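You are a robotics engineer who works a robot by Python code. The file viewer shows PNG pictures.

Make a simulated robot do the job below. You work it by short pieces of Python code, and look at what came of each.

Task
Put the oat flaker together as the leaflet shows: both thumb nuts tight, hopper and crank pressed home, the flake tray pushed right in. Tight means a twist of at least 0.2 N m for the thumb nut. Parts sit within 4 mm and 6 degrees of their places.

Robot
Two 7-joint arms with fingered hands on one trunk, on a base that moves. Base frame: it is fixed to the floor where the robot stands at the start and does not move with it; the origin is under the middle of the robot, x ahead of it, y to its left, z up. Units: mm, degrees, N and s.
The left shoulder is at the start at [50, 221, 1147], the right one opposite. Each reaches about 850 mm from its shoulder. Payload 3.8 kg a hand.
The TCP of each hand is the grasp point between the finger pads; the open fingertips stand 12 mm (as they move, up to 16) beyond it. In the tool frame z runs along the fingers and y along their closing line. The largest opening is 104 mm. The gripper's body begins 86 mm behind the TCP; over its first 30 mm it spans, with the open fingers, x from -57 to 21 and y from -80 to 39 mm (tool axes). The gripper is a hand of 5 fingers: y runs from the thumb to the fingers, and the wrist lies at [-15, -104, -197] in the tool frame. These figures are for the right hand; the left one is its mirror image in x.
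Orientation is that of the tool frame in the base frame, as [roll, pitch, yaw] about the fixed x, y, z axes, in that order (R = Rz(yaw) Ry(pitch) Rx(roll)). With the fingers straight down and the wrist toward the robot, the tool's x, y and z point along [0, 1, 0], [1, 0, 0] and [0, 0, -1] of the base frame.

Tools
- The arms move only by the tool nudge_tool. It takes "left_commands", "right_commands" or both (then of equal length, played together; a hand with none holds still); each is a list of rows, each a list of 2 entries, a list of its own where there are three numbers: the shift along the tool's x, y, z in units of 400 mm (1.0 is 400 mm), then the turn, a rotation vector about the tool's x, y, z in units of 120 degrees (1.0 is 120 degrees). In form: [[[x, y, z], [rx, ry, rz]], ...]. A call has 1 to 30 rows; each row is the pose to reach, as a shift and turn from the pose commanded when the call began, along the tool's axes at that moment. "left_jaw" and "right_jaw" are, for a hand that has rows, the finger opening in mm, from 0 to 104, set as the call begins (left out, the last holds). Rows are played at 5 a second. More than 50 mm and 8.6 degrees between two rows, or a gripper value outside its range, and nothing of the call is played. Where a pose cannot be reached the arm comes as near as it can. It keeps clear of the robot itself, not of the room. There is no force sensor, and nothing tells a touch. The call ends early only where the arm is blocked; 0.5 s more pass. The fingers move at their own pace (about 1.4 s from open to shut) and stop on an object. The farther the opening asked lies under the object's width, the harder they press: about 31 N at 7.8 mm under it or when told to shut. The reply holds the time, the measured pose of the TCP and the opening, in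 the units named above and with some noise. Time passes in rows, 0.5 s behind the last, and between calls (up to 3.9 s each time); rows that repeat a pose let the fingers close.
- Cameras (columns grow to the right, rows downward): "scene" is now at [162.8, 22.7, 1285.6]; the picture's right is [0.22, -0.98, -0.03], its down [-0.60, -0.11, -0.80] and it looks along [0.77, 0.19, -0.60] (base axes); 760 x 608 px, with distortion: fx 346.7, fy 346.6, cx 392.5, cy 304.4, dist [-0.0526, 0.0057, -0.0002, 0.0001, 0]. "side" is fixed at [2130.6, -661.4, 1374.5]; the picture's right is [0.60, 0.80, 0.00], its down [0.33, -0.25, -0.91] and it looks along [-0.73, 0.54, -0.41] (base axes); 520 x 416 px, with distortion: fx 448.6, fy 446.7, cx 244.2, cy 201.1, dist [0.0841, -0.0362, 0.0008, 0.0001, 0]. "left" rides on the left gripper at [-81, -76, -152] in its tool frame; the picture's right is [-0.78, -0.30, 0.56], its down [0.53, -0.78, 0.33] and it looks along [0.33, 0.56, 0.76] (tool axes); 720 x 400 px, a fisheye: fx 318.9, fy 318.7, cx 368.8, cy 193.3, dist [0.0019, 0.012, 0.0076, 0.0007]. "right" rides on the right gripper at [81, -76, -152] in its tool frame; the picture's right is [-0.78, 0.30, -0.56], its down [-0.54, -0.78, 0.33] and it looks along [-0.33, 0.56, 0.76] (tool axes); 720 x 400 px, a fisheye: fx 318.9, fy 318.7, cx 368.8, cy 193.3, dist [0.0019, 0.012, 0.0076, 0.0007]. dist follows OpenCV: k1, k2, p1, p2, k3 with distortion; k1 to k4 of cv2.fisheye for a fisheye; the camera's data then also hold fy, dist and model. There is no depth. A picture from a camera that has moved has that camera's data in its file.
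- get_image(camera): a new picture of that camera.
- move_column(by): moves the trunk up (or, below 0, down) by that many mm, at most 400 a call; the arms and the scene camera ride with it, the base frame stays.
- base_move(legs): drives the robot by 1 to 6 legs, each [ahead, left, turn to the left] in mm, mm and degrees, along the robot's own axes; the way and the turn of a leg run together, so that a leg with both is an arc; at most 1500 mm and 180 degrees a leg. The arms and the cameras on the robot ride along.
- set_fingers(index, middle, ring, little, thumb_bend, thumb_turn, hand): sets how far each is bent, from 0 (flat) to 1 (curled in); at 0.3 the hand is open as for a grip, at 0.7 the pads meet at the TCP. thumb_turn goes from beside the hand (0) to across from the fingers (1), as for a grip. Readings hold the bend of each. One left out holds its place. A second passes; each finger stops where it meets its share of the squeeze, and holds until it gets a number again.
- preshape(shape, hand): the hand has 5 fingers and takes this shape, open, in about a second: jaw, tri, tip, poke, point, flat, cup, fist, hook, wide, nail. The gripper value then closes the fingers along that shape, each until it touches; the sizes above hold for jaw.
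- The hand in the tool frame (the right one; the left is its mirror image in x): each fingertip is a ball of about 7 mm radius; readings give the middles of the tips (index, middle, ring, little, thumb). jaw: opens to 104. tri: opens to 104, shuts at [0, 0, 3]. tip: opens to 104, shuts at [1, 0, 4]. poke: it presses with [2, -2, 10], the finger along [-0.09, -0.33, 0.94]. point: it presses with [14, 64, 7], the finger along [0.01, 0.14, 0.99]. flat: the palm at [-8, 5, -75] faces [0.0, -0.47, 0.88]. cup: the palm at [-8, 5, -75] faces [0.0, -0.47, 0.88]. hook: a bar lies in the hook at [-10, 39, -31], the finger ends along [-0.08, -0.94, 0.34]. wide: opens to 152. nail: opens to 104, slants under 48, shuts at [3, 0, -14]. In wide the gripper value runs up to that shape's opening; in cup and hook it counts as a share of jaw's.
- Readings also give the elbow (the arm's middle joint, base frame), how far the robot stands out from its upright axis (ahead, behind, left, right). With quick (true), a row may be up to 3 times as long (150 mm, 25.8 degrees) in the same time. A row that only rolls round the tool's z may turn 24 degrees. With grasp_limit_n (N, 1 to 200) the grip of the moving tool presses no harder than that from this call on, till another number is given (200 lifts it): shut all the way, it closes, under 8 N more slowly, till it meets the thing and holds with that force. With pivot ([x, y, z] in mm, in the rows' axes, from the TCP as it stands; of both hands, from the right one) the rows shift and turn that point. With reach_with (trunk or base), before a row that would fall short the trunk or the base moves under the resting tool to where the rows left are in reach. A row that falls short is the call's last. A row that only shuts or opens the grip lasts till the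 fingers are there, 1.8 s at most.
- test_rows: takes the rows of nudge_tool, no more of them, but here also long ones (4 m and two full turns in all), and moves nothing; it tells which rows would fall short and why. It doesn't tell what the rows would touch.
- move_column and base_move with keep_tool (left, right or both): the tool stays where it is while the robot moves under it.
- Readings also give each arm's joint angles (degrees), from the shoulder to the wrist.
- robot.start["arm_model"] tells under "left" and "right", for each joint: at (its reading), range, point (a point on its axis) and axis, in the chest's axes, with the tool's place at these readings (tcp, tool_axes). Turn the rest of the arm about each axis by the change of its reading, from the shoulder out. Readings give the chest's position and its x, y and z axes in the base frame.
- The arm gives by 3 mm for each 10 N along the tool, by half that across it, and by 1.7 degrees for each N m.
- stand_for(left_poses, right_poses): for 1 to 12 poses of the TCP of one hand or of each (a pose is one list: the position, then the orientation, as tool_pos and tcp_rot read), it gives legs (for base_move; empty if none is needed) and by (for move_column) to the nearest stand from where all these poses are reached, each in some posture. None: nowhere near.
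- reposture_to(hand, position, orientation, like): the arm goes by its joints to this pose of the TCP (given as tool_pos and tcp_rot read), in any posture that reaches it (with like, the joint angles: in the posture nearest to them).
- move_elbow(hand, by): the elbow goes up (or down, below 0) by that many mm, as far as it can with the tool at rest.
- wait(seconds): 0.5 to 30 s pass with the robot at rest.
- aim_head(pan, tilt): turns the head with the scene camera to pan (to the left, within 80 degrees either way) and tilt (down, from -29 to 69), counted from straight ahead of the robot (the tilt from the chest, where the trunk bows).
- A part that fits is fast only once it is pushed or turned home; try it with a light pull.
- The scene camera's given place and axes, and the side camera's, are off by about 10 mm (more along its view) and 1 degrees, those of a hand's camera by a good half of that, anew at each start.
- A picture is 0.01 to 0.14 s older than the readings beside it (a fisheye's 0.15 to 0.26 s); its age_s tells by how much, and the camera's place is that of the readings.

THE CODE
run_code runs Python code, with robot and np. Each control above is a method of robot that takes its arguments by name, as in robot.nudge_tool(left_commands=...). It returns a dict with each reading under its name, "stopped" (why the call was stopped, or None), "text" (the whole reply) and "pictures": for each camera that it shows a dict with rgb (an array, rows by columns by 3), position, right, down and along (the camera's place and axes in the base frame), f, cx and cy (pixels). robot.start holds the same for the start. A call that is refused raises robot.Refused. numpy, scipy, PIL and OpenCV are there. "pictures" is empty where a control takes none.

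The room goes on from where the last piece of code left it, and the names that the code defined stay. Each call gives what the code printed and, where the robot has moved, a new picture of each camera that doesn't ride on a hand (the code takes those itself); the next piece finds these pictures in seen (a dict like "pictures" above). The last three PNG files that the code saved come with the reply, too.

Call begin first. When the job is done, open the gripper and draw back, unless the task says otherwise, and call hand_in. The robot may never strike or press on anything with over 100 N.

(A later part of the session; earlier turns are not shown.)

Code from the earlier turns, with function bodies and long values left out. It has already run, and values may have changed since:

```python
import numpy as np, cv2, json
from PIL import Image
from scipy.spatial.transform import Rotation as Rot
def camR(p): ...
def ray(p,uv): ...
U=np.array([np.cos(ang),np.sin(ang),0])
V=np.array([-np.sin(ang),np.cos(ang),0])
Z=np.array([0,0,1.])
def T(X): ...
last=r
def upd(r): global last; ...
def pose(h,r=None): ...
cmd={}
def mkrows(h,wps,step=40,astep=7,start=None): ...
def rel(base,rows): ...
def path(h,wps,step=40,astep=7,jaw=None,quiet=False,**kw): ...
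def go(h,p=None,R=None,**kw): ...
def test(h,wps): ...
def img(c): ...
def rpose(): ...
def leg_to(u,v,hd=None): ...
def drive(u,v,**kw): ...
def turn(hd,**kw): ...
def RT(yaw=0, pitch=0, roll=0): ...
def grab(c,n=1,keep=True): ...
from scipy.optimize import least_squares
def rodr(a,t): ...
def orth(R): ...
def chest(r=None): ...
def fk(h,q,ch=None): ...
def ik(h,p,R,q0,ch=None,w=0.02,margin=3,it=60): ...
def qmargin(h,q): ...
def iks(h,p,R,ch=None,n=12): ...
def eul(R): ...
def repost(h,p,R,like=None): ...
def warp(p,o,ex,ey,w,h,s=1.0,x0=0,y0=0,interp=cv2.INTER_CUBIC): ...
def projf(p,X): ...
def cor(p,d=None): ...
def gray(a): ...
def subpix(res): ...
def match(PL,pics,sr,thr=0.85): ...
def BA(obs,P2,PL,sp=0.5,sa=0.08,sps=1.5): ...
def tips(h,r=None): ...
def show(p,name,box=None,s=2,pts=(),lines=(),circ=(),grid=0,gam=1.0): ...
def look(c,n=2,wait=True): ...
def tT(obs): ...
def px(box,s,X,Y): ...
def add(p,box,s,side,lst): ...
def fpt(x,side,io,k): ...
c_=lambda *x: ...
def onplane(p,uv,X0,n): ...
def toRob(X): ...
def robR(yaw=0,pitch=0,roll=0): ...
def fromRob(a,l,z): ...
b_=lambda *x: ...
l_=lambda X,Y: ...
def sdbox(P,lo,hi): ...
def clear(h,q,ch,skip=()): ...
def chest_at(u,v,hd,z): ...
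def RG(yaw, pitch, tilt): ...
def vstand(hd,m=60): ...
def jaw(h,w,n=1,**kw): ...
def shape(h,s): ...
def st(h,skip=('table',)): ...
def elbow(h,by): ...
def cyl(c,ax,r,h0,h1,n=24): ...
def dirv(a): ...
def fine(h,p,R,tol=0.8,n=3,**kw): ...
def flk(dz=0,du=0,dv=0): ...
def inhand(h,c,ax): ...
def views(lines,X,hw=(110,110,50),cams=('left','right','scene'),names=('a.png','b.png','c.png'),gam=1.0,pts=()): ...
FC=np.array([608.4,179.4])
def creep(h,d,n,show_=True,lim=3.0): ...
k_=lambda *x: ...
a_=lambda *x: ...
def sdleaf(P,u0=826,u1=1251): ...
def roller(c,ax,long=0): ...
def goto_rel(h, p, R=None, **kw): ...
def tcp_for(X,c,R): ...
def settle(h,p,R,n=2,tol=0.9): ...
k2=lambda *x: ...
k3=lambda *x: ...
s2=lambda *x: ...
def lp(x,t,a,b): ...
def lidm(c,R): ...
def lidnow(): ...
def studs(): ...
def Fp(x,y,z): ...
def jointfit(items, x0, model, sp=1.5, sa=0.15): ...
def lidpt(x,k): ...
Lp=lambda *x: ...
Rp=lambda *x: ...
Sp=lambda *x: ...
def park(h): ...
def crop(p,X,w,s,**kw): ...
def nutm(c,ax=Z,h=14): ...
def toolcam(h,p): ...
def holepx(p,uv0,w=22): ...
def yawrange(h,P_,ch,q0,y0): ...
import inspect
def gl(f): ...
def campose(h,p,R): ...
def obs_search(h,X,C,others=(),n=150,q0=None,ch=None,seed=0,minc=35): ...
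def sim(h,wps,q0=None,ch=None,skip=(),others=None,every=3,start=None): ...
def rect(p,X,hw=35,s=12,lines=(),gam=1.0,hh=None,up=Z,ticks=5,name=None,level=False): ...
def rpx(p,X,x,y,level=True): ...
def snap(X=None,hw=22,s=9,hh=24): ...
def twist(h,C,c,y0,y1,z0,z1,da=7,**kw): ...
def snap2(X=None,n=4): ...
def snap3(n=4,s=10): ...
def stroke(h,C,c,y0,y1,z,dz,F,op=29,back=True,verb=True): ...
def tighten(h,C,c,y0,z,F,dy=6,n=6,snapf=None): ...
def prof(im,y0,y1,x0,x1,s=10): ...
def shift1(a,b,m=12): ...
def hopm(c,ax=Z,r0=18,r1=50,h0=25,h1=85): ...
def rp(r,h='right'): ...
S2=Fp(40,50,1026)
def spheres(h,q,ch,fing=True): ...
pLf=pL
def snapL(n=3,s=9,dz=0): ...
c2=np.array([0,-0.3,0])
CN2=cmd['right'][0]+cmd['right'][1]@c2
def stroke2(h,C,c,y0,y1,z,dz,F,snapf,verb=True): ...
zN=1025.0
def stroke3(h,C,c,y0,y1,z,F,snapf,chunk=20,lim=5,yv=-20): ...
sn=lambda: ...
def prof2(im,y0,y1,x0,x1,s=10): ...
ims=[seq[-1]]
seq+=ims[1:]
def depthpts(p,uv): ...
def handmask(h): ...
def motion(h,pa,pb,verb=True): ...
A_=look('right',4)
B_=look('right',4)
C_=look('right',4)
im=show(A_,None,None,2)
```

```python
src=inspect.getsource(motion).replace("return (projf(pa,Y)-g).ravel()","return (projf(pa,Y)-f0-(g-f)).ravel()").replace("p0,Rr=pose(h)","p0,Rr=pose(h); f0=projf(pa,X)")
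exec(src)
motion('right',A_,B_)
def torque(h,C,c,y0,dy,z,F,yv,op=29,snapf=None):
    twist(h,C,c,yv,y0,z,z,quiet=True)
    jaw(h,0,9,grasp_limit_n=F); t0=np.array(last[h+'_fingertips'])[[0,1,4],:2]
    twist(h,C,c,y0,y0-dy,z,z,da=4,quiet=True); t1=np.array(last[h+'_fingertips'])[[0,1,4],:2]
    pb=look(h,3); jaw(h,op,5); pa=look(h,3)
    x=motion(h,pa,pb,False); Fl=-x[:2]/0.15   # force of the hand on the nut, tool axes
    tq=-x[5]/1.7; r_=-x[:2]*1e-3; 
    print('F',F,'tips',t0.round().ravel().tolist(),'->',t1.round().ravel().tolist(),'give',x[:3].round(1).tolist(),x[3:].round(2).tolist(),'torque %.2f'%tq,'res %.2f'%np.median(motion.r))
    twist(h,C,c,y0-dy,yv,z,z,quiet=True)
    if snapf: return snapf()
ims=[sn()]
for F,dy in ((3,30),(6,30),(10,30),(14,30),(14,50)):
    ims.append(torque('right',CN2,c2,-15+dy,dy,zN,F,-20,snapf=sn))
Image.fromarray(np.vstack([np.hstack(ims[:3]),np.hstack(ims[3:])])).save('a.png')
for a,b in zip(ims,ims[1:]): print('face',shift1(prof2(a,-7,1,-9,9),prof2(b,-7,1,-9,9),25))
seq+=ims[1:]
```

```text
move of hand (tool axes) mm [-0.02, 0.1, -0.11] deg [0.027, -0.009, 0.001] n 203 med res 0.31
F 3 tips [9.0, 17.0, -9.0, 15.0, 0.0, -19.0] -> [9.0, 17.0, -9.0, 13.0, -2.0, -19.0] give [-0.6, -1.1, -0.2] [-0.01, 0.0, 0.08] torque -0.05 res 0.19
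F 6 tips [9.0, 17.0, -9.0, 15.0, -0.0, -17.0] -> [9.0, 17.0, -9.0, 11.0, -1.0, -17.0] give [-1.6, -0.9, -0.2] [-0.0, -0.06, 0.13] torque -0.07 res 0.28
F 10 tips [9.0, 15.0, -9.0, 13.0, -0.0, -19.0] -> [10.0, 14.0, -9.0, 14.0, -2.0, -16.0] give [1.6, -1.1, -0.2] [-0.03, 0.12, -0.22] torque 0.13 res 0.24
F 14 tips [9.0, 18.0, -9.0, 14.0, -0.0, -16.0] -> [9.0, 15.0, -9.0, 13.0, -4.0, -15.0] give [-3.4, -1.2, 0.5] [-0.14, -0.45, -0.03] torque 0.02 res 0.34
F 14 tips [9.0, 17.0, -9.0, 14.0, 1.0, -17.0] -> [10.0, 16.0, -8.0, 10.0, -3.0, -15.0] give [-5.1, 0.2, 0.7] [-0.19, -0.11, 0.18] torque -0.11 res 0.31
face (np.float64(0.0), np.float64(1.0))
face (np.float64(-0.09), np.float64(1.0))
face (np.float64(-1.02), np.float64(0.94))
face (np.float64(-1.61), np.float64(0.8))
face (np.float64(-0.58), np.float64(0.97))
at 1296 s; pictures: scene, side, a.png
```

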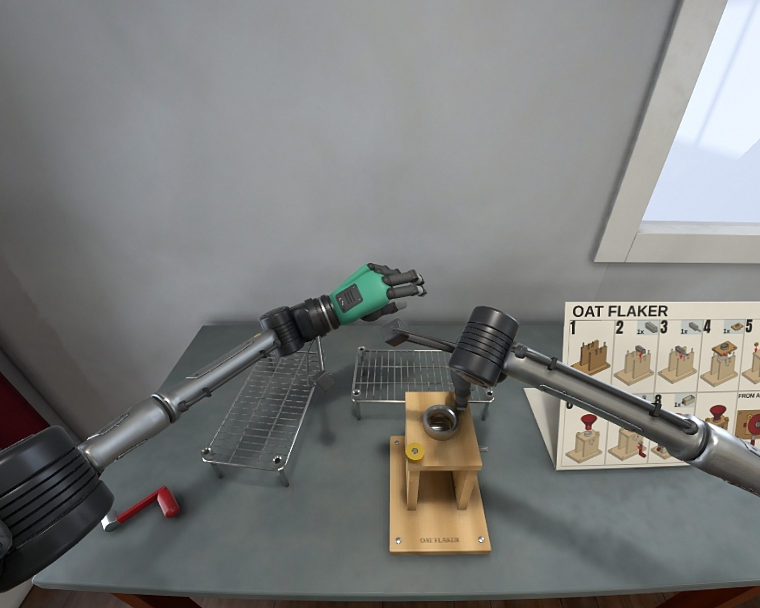

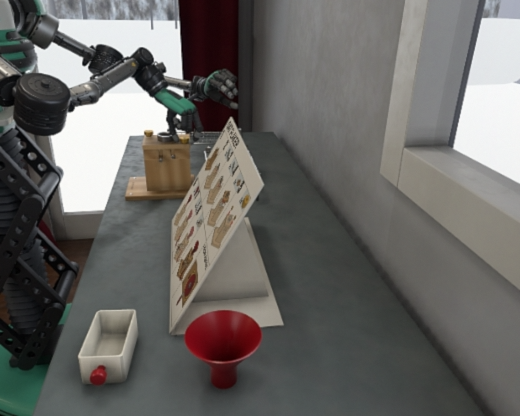

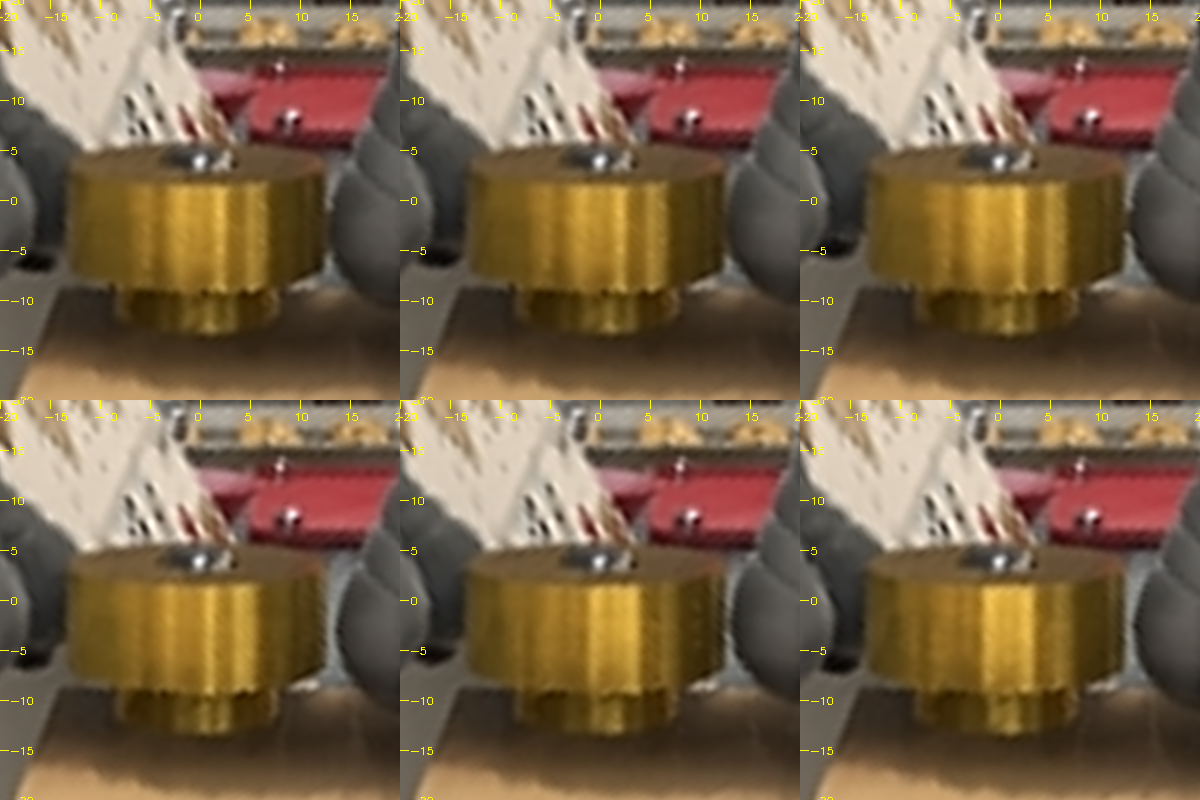

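```python
A_=look('right',3); jaw('right',29,5); B_=look('right',3); motion('right',A_,B_)
jaw('right',29,5); C_=look('right',3); motion('right',B_,C_)
twist('right',CN2,c2,-20,10,zN,zN,quiet=True)
go('right',cmd['right'][0]+Z*45,None,step=10)
r=upd(robot.preshape(shape='poke',hand='right')); print(last['right_fingertips'],last['right_bend'],last['right_opening'])
pL=look('left',3); pR=look('right',3,False)
rect(pL,S2+Z*60,70,7,name='a.png',level=True); show(pR,'b.png',None,2)
```

```text
move of hand (tool axes) mm [-0.02, 0.01, 0.07] deg [-0.002, -0.006, 0.007] n 231 med res 0.11
  move of hand (tool axes) mm [0.05, -0.04, 0.23] deg [-0.082, 0.009, 0.001] n 148 med res 0.39
right T [ 650.   229.8 1069.4] err [ 1.3  1.  -0.6] aerr 0.2 open 29.7 q [56.0, 45.2, -61.0, 113.8, 40.6, -77.7, 50.6]
[[2.5, -5.7, 0.8], [-9.5, -4.3, -41.6], [-24.9, -7.2, -48.6], [-38.3, -8.8, -57.2], [15.1, 2.7, -35.2]] [0.72, 0.9, 0.91, 0.93, 1.0, 0.87] 0.5
at 1305 s; pictures: scene, side, a.png, b.png
```

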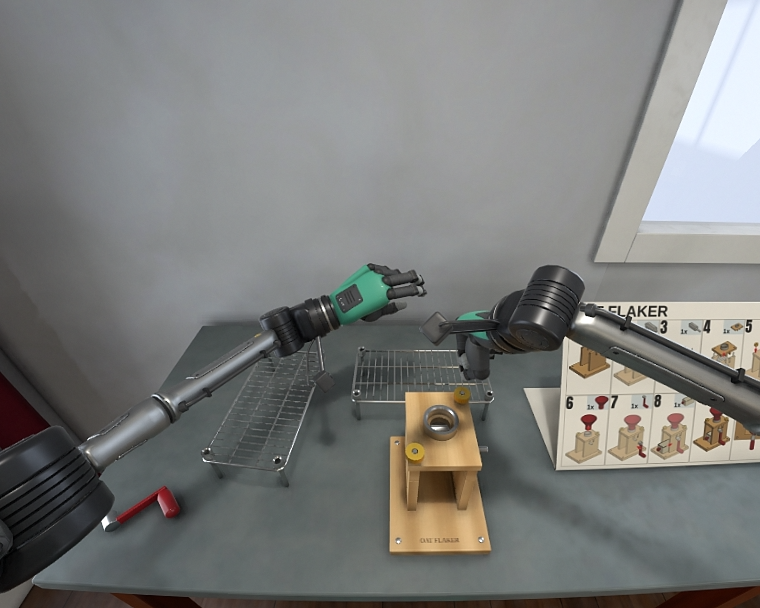

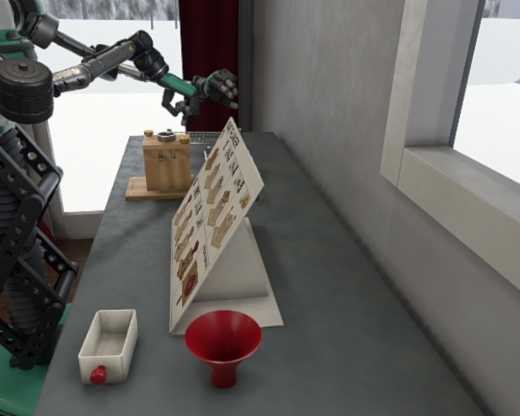

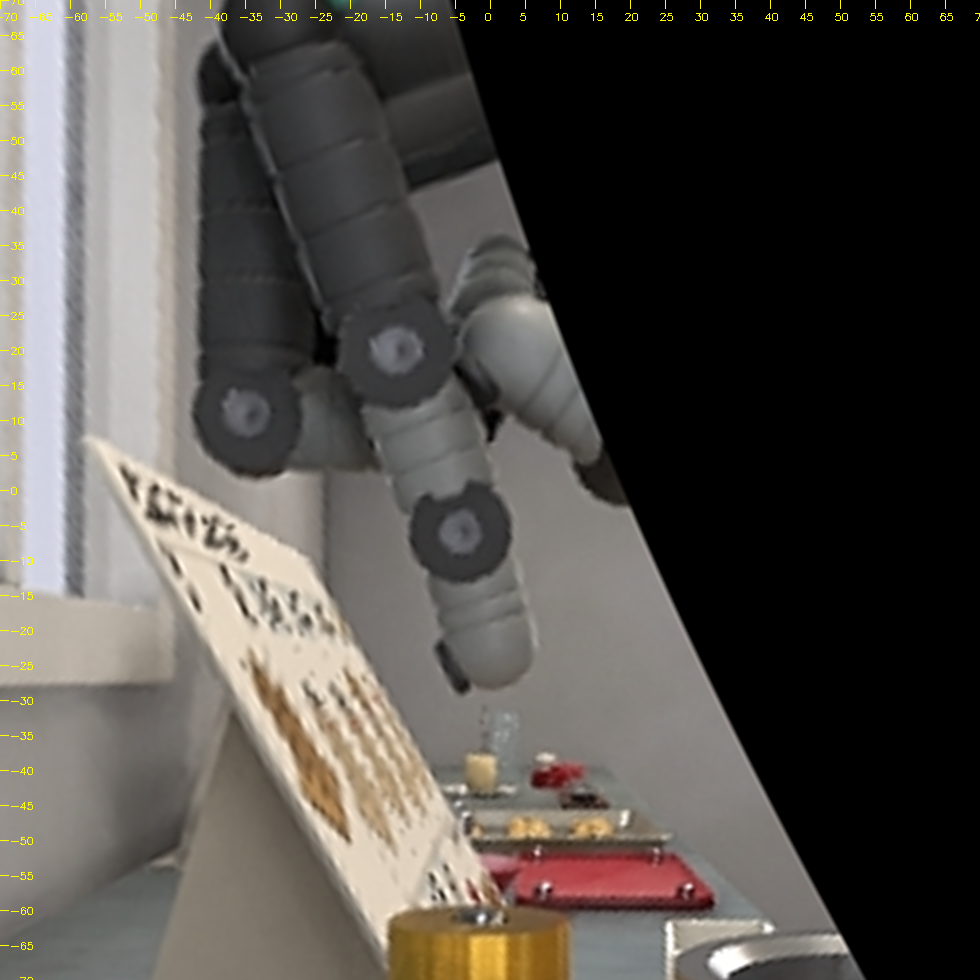

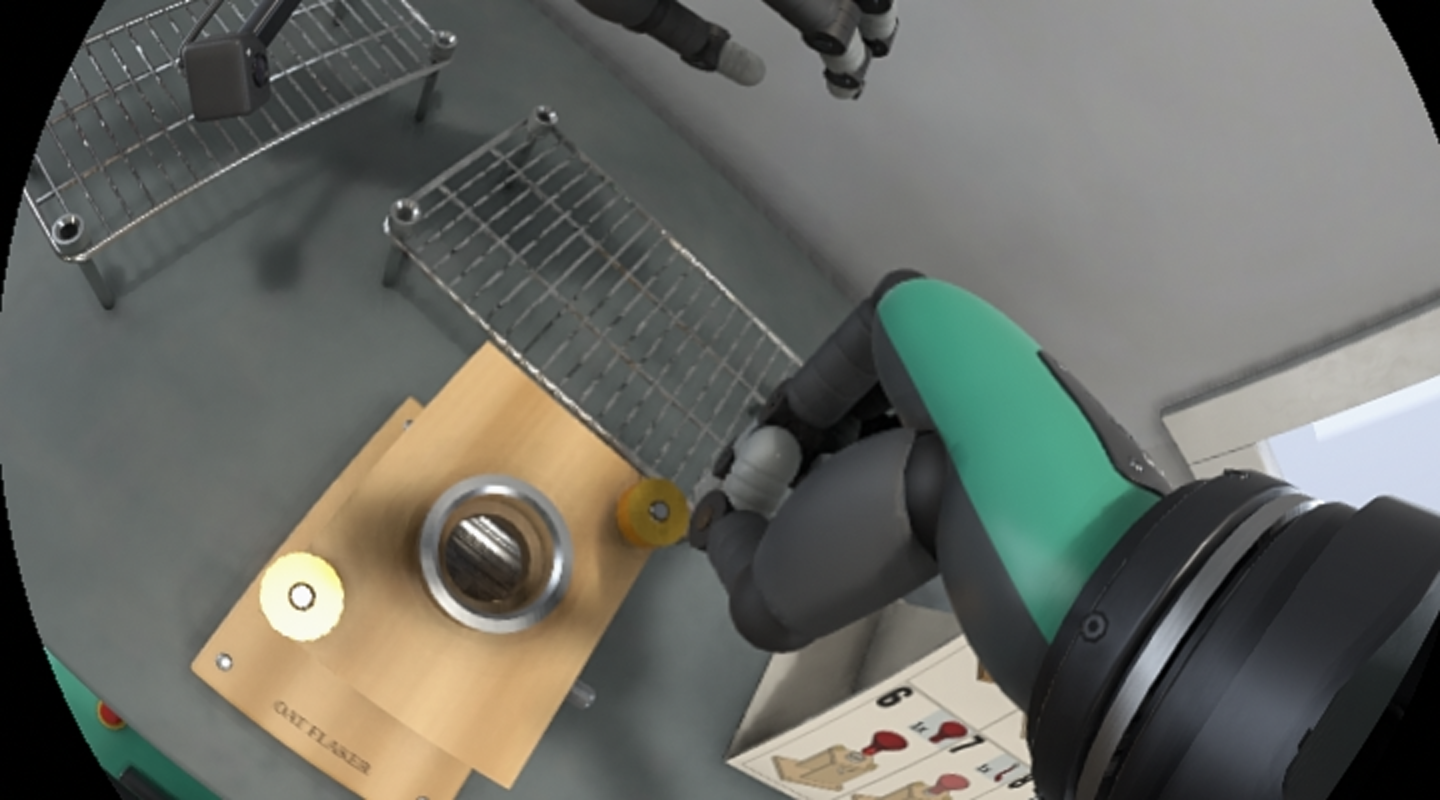

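```python
upd(robot.wait(seconds=1)); print(last['right_fingertips'][0],last['right_bend'])
tp=np.array([2.5,-2.0,3.5]); Rk=RT(10,0)
def tipgo(h,C,R,x,y,z,**kw):  # fingertip centre at (x,y) in tool axes from the nut's axis, height z
    X=np.r_[C[:2],z]+R@np.array([x,y,0]); return go(h,X-R@tp,R,**kw)
tipgo('right',CN2,Rk,0,27,1060,step=10,quiet=True); tipgo('right',CN2,Rk,0,27,1021.5,step=8)
def snapW(n=3):
    p=dict(pLf); p['rgb']=look('left',n)['rgb']; return rect(p,S2+11.6*V-5*Z,30,8,hh=22,level=True)
ims=[snapW()]
def rd(h='right'):
    p,R=pose(h); print('give',(R.T@(p-cmd[h][0])).round(1),'tip',last[h+'_fingertips'][0],last[h+'_bend'][0],last['stopped'])
rd()
for y in (20,16,12):
    tipgo('right',CN2,Rk,0,y,1021.5,step=2,quiet=True); ims.append(snapW()); rd()
Image.fromarray(np.vstack([np.hstack(ims[:2]),np.hstack(ims[2:])])).save('a.png')
```

```text
[3.9, 0.1, 2.1] [0.71, 0.93, 0.95, 0.96, 1.0, 1.0]
right T [ 648.4  260.  1027. ] err [2.8 1.9 2. ] aerr 0.2 open 0.5 q [55.0, 42.0, -64.1, 104.9, 37.8, -70.9, 48.7]
give [-2.1  2.9 -2.1] tip [3.9, 0.1, 2.1] 0.71 None
give [-1.4  1.5 -1.7] tip [3.9, 0.1, 2.1] 0.71 None
give [-1.9  3.7 -1. ] tip [2.1, 1.1, 3.0] 0.71 None
give [-1.3  4.5 -1.1] tip [2.7, 2.1, 2.4] 0.7 None
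at 1314 s; pictures: scene, side, a.png
```

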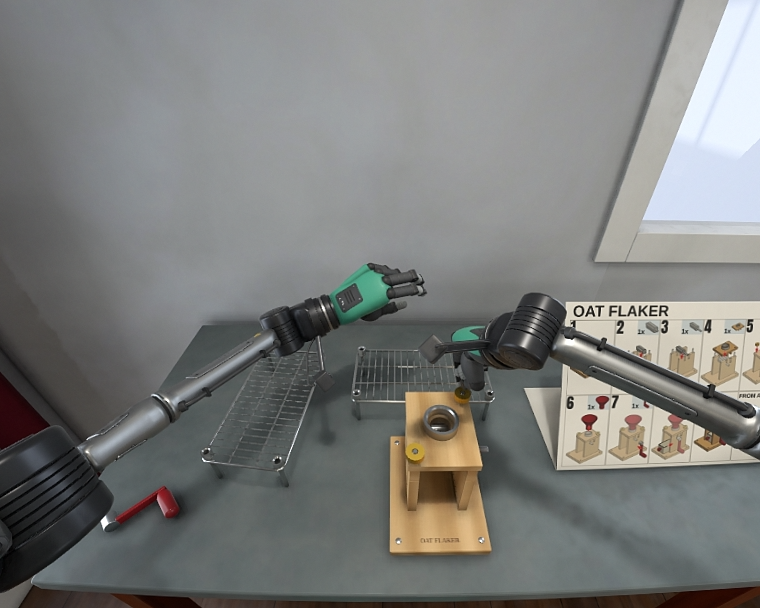

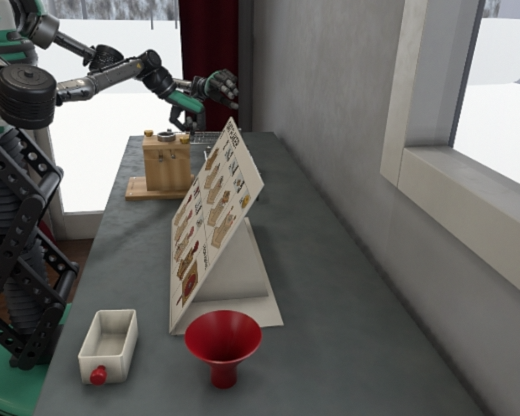

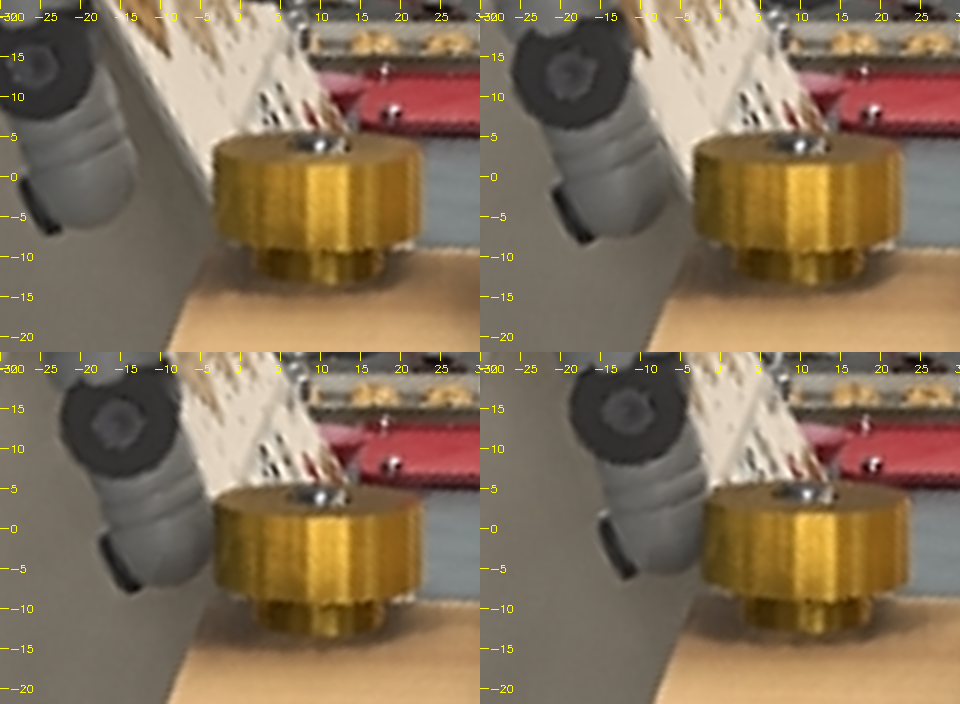

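```python
ims=[]
tipgo('right',CN2,Rk,0,8.5,1021.0,step=2,quiet=True); ims.append(snapW()); rd()
for x in (-2.5,-5,-7.5,-10,-12.5):
    tipgo('right',CN2,Rk,x,8.5,1021.0,step=1.3,quiet=True); ims.append(snapW()); rd()
    p,R=pose('right')
    if abs(last['right_fingertips'][0][0]-3)>8: break
while len(ims)<6: ims.append(ims[-1]*0)
Image.fromarray(np.vstack([np.hstack(ims[:3]),np.hstack(ims[3:])])).save('a.png')
```

```text
give [-2.5  5.3 -2.5] tip [1.8, 2.3, 3.6] 0.7 None
give [-2.4  5.8 -0.6] tip [1.3, 1.7, 3.3] 0.71 None
give [-3.   6.3 -0.6] tip [6.4, -1.4, 2.7] 0.71 None
give [ 0.2  4.  -0.1] tip [1.2, -0.4, 1.8] 0.72 None
give [ 0.4  4.  -0.3] tip [1.5, -1.7, 2.1] 0.71 None
give [-0.7  1.8 -1.1] tip [1.2, 1.1, 2.8] 0.71 None
at 1322 s; pictures: scene, side, a.png
```

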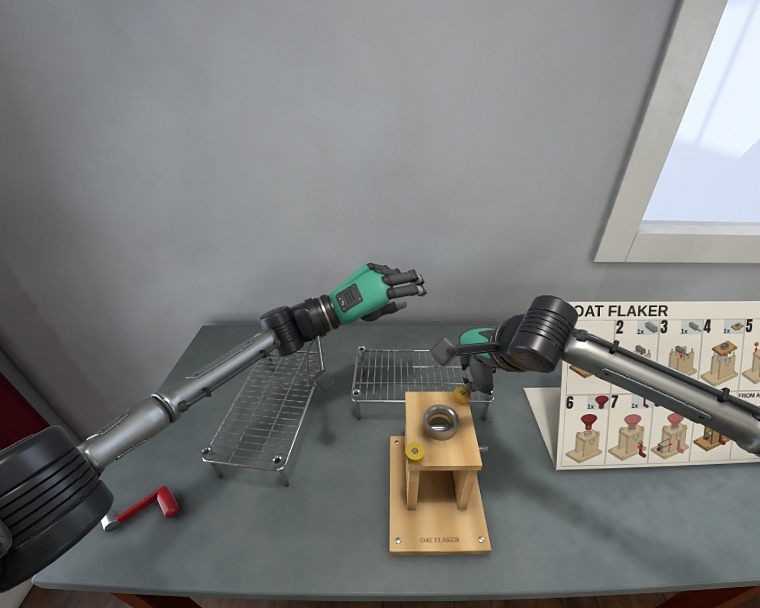

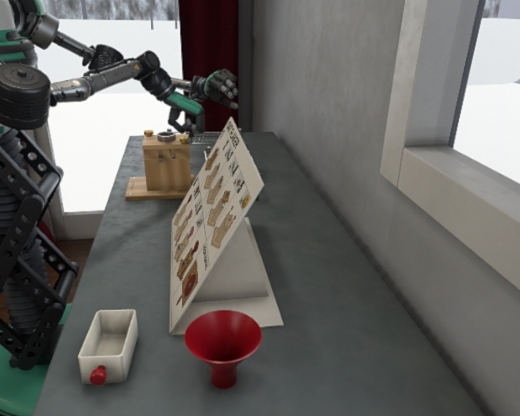

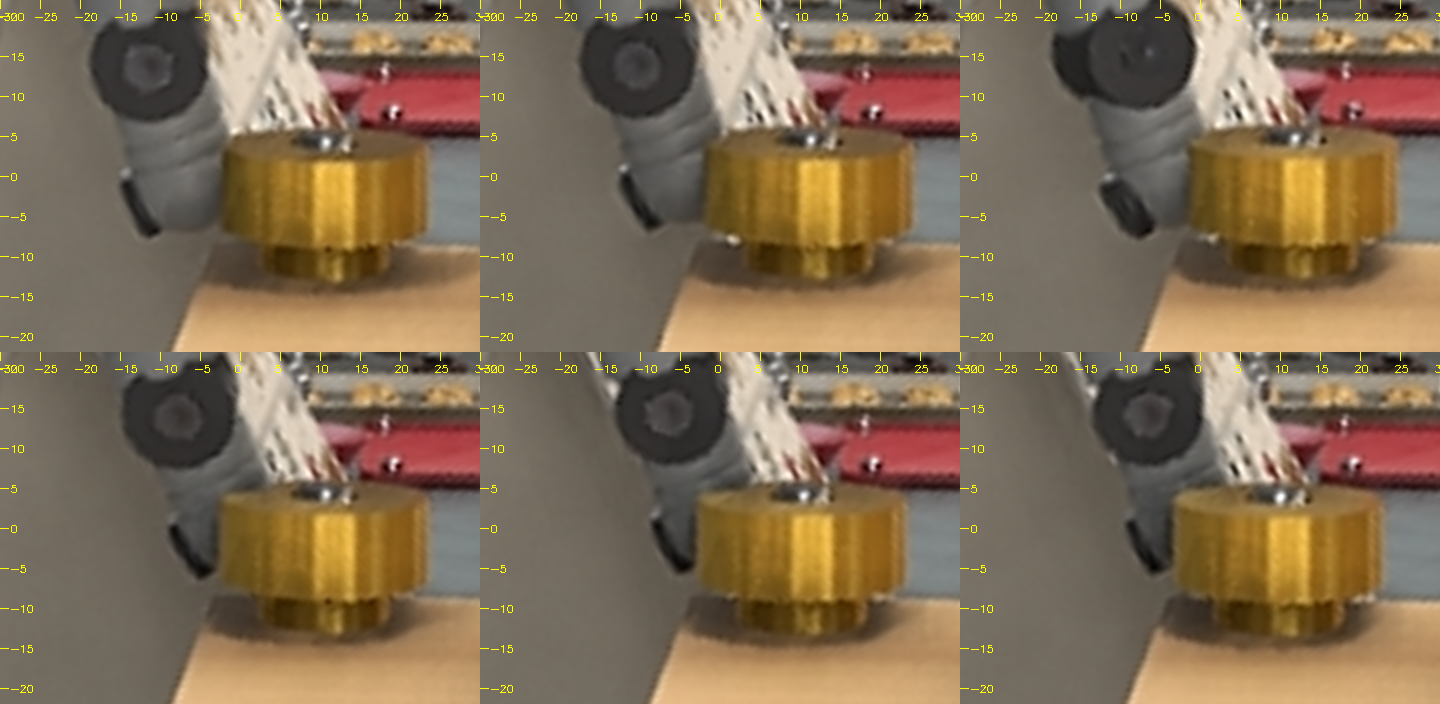

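```python
tipgo('right',CN2,Rk,-12.5,28,1021.5,step=4,quiet=True)
def release_meas(h='right'):
    pb=look(h,3); t=last[h+'_fingertips'][0]; upd(robot.set_fingers(index=0.56,hand=h)); pa=look(h,3)
    x=motion(h,pa,pb,False); print('tip',t,'give',x[:3].round(2).tolist(),'rot',x[3:].round(3).tolist(),'res %.2f'%np.median(motion.r),'tip after',last[h+'_fingertips'][0]); return x
def repoke(h='right'):
    go(h,cmd[h][0]+Z*22,None,step=8,quiet=True); upd(robot.preshape(shape='poke',hand=h)); upd(robot.wait(seconds=0.5))
off=np.array([1.8,-2.2])   # the hand stands this much off its command
cal=[]
tipgo('right',CN2,Rk,off[0],27,1021.5,step=5,quiet=True); tipgo('right',CN2,Rk,off[0],10,1021.5,step=3,quiet=True); cal.append(release_meas()); repoke()
for sx in (1,-1):
    tipgo('right',CN2,Rk,off[0]+sx*27,off[1]-2,1044,step=10,quiet=True); tipgo('right',CN2,Rk,off[0]+sx*27,off[1]-2,1021.5,step=8,quiet=True)
    tipgo('right',CN2,Rk,off[0]+sx*12.5,off[1]-2,1021.5,step=3,quiet=True); cal.append(release_meas()); repoke()
im=sn(); print(shift1(prof2(seq[-1],-7,1,-9,9),prof2(im,-7,1,-9,9),25)); seq.append(im)
Image.fromarray(np.vstack([np.repeat(a[200:260].mean(0)[None],22,0) for a in seq]).astype(np.uint8)).resize((1200,44*len(seq))).save('a.png')
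```

```text
tip [2.0, 4.3, 4.5] give [0.35, 1.24, 0.39] rot [-0.189, 0.06, 0.009] res 0.49 tip after [5.2, 17.0, 7.1]
tip [1.4, 1.6, 3.1] give [0.86, 0.35, -0.2] rot [-0.057, 0.008, -0.042] res 0.41 tip after [2.8, 0.9, 2.9]
tip [1.1, 1.1, 2.6] give [-0.41, 0.33, 0.21] rot [-0.031, -0.035, -0.011] res 0.50 tip after [1.9, 1.9, 4.7]
(np.float64(0.13), np.float64(1.0))
at 1347 s; pictures: scene, side, a.png
```

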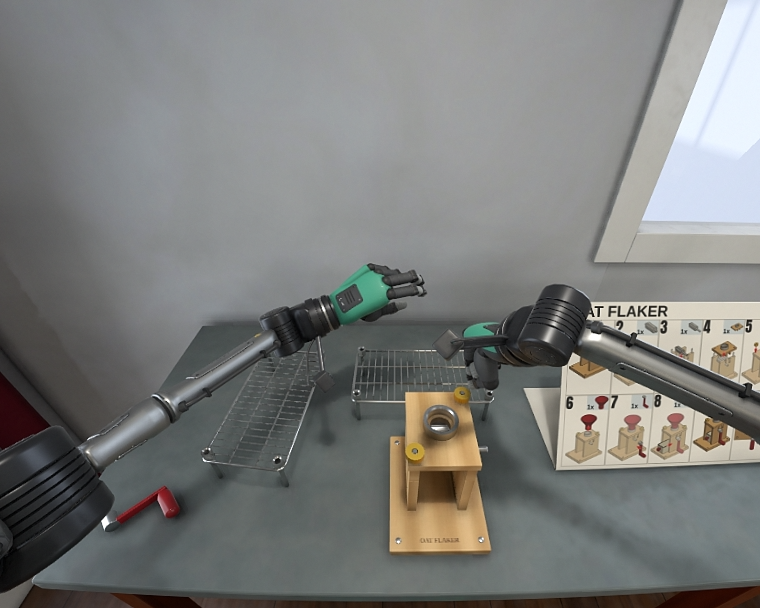

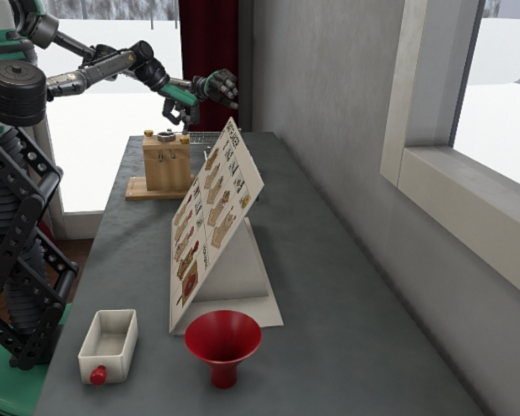

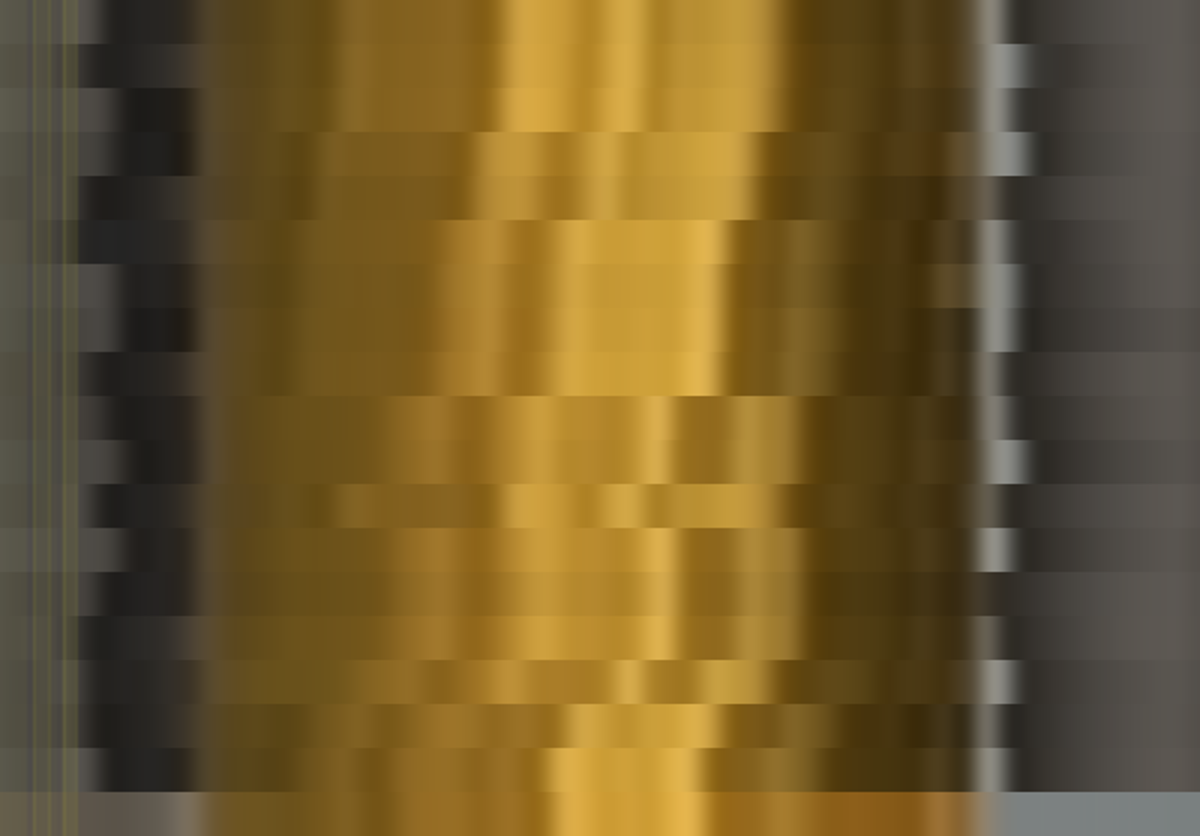

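```python
go('right',cmd['right'][0]+Z*20,None,step=8,quiet=True)
upd(robot.preshape(shape='tri',hand='right')); jaw('right',30,7); print(last['right_opening'],last['right_fingertips'])
twist('right',CN2,c2,10,10,1055,1055,quiet=True); twist('right',CN2,c2,10,10,zN,zN,step=8)
def nutoff(h,ztop):
    p=look(h,3); tc=toolcam(h,p); w=projf(tc,[0,0,ztop])[0]
    x0,y0=int(w[0]-30),int(w[1]-30); im=cv2.resize(p['rgb'][y0:y0+60,x0:x0+60],None,fx=6,fy=6,interpolation=cv2.INTER_CUBIC).astype(float)
    sat=(im[...,0]-im[...,2])/(im[...,0]+im[...,2]+1); m=(sat<0.6*np.median(sat[120:240,120:240])).astype(np.uint8)
    n,lab,stt,cen=cv2.connectedComponentsWithStats(m); best=None
    for i in range(1,n):
        if 800<stt[i][4]<6000 and np.linalg.norm(cen[i]-180)<70: best=cen[i]
    if best is None: return None
    uv=(x0+(best[0]+.5)/6-.5,y0+(best[1]+.5)/6-.5); d_=ray(tc,uv); nutoff.p=p; nutoff.uv=uv
    return (tc['position']+d_*(ztop-0.7-tc['position'][2])/d_[2])[:2]
for y in (10,40,-15):
    twist('right',CN2,c2,y,y,zN,zN,quiet=True); o=nutoff('right',-1.3); R=cmd['right'][1]; print(y,o,None if o is None else T(cmd['right'][0]+R@np.r_[o,0])-T(CN2),T(pose('right')[0])[2])
show(nutoff.p,'a.png',(315,205,400,285),8,grid=10); print(nutoff.uv)
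```

```text
27.7 [[7.7, 22.3, 4.0], [-9.5, 22.5, 4.3], [-25.6, -7.3, -54.7], [-35.5, -7.9, -62.2], [-0.1, -22.6, 2.7]]
right T [ 649.4  230.7 1025.1] err [1.2 2.1 0.1] aerr 0.3 open 28.0 q [53.4, 45.3, -64.8, 111.5, 36.5, -72.3, 52.3]
10 [ 1.6 -1.5] [-1.3 -1.5 -4.5] 1025.5
40 [0.9 0.7] [-1.3  0.2 -4.5] 1023.9
-15 [ 2.1 -2.5] [-2.6 -1.5 -4.5] 1024.0
(np.float64(361.0692700729927), np.float64(245.42756690997567))
at 1359 s; pictures: scene, side, a.png
```

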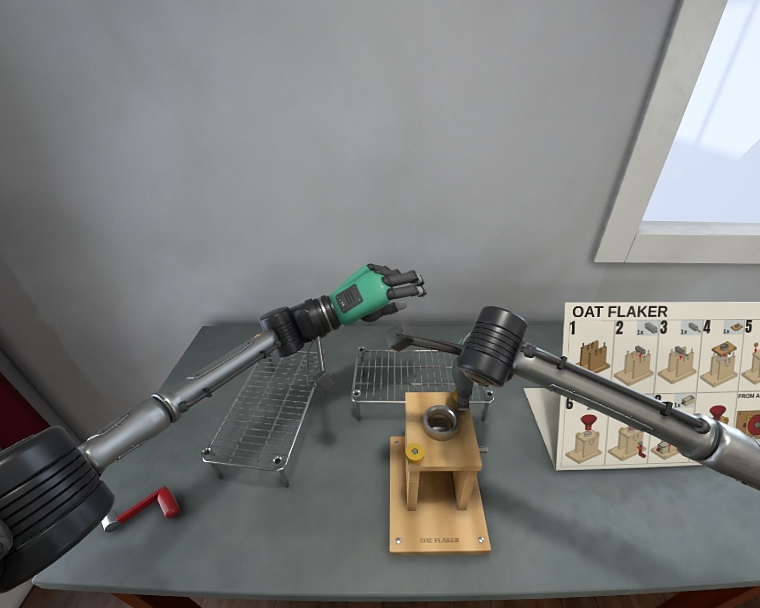

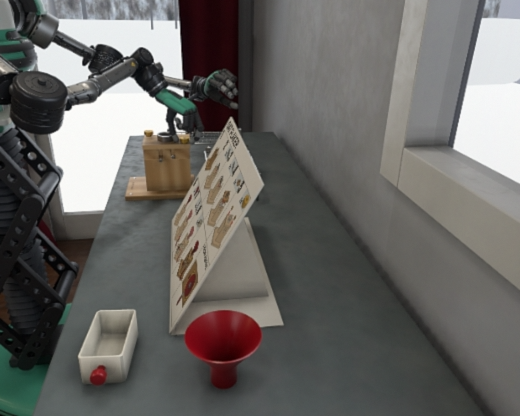

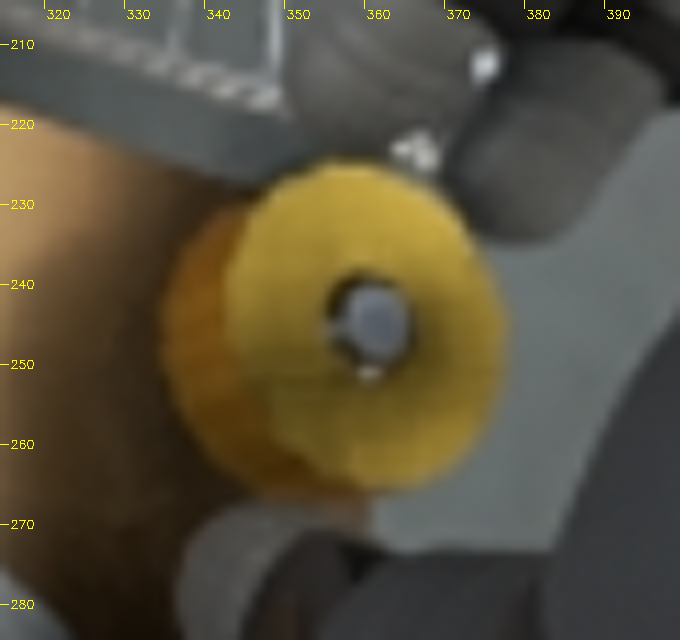

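```python
CN2=CN2-1.7*U-1.0*V
def flick(h,C,c,y0,dy,z,F,yv,nrow,snapf,op=29):
    twist(h,C,c,yv,y0,z,z,quiet=True)
    jaw(h,0,9,grasp_limit_n=F); t0=np.array(last[h+'_fingertips'])[[0,1,4],:2]
    rows=[[[0,0,0],[0,0,dy*(i+1)/nrow/120]] for i in range(nrow)]
    upd(robot.nudge_tool(**{h+'_commands':rows})); cmd[h]=(cmd[h][0],cmd[h][1]@Rot.from_euler('z',dy,degrees=True).as_matrix())
    t1=np.array(last[h+'_fingertips'])[[0,1,4],:2]; p,R=pose(h); e=R.T@(p-cmd[h][0]); stp=last['stopped']
    jaw(h,op,5); p,R=pose(h); e0=R.T@(p-cmd[h][0])
    twist(h,C,c,y0-dy,yv,z,z,quiet=True); im=snapf()
    print('F',F,'rows',nrow,'tips',t0.round().astype(int).ravel().tolist(),'->',t1.round().astype(int).ravel().tolist(),'give',(e-e0).round(1).tolist(),stp,'shift',shift1(prof2(seq[-1],-7,1,-9,9),prof2(im,-7,1,-9,9),28))
    seq.append(im)
def hist(n=14,name='a.png'):
    Image.fromarray(np.vstack([np.repeat(a[200:260].mean(0)[None],22,0) for a in seq[-n:]]).astype(np.uint8)).resize((1200,44*len(seq[-n:]))).save(name)
c3=np.array([-1.0,-0.3,0])
twist('right',CN2,c3,-15,-20,zN,zN,quiet=True); seq.append(sn())
for nrow in (9,5,3,2):
    flick('right',CN2,c3,21,36,zN,14,-20,nrow,sn)
hist(10)
```

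```text
F 14 rows 9 tips [9, 16, -9, 15, 0, -17] -> [9, 15, -9, 13, -3, -16] give [-2.1, 0.5, 2.7] None shift (np.float64(-0.88), np.float64(0.96))
F 14 rows 5 tips [9, 16, -9, 15, 1, -16] -> [8, 16, -9, 14, -4, -16] give [-0.9, -0.1, 0.4] None shift (np.float64(0.02), np.float64(1.0))
F 14 rows 3 tips [8, 16, -9, 16, -1, -17] -> [9, 14, -9, 15, -5, -16] give [0.9, -0.6, 0.2] None shift (np.float64(0.0), np.float64(1.0))
F 14 rows 2 tips [9, 16, -10, 17, 1, -16] -> [9, 16, -9, 16, -6, -15] give [0.2, 0.2, 0.3] None shift (np.float64(-0.08), np.float64(1.0))
at 1397 s; pictures: scene, side, a.png
```

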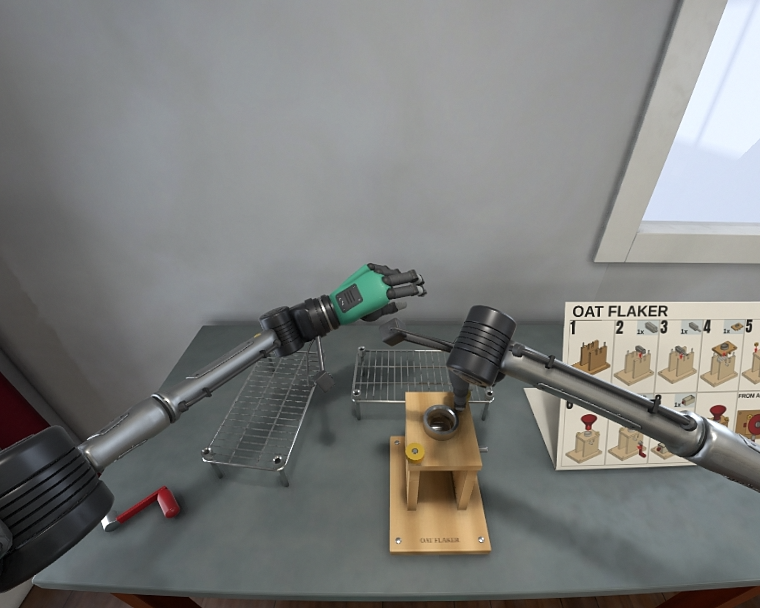

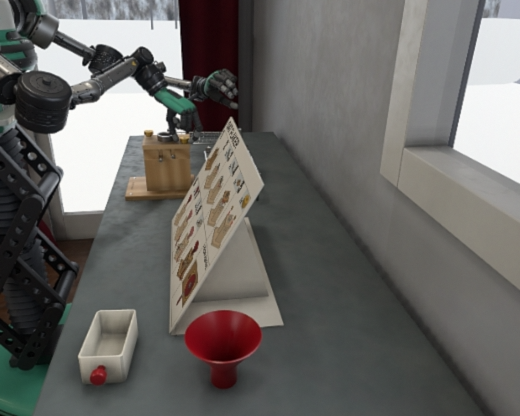

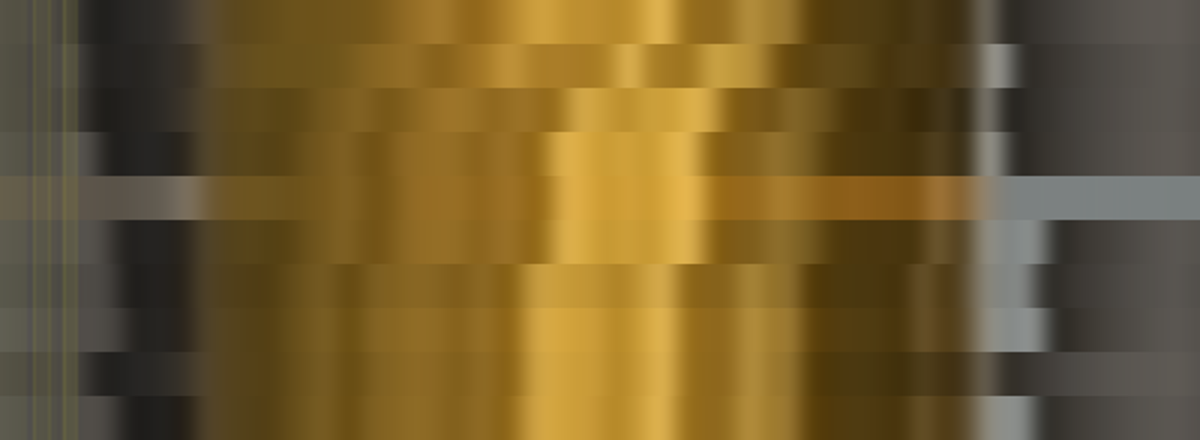

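```python
def tq(h,C,c,y0,dy,z,F,yv,snapf,op=29,turn=None):
    twist(h,C,c,yv,y0,z,z,quiet=True)
    jaw(h,0,9,grasp_limit_n=F); t0=np.array(last[h+'_fingertips'])[[0,1,4],:2]
    twist(h,C,c,y0,y0-dy,z,z,da=5,quiet=True)
    if turn is not None: upd(robot.set_fingers(thumb_turn=turn,hand=h))
    t1=np.array(last[h+'_fingertips'])[[0,1,4],:2]
    pb=look(h,3); jaw(h,op,6); pa=look(h,3); x=motion(h,pa,pb,False)
    twist(h,C,c,y0-dy,yv,z,z,quiet=True); im=snapf()
    print('F',F,'dy',dy,'tips',t0.round().astype(int).ravel().tolist(),'->',t1.round().astype(int).ravel().tolist(),'give',x[:3].round(1).tolist(),x[3:].round(2).tolist(),'torque %.2f'%(-x[5]/1.7),'shift',shift1(prof2(seq[-1],-7,1,-9,9),prof2(im,-7,1,-9,9),28))
    seq.append(im); return x
TQ=[]
for F,dy in ((14,0),(14,35),(14,35),(20,0),(20,30),(8,35)):
    TQ.append(tq('right',CN2,c3,-15+dy,dy,zN,F,-20,sn))
hist(10)
```

```text
F 14 dy 0 tips [9, 15, -9, 16, -1, -17] -> [9, 15, -9, 16, -1, -17] give [0.2, -0.3, 0.2] [0.09, -0.01, 0.04] torque -0.03 shift (np.float64(0.01), np.float64(1.0))
F 14 dy 35 tips [7, 15, -9, 17, 0, -16] -> [10, 15, -9, 15, -4, -16] give [-0.6, -0.5, -0.2] [-0.02, 0.01, -0.24] torque 0.14 shift (np.float64(-0.04), np.float64(0.99))
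F 14 dy 35 tips [10, 15, -9, 16, -1, -17] -> [10, 14, -9, 16, -4, -16] give [-0.9, 0.2, 0.7] [-0.06, 0.03, -0.26] torque 0.15 shift (np.float64(-0.23), np.float64(0.99))
F 20 dy 0 tips [9, 14, -10, 16, 0, -15] -> [9, 14, -10, 16, 0, -15] give [0.4, -0.3, -0.2] [0.0, -0.02, -0.01] torque 0.00 shift (np.float64(0.03), np.float64(1.0))
F 20 dy 30 tips [9, 14, -8, 15, 0, -17] -> [9, 14, -7, 15, -4, -16] give [-0.2, -0.1, 0.5] [-0.11, 0.0, -0.29] torque 0.17 shift (np.float64(-0.58), np.float64(0.97))
F 8 dy 35 tips [8, 16, -7, 18, 0, -17] -> [8, 16, -9, 15, -3, -18] give [-1.5, -0.0, 0.3] [0.01, -0.08, 0.1] torque -0.06 shift (np.float64(-0.0), np.float64(1.0))
at 1452 s; pictures: scene, side, a.png
```

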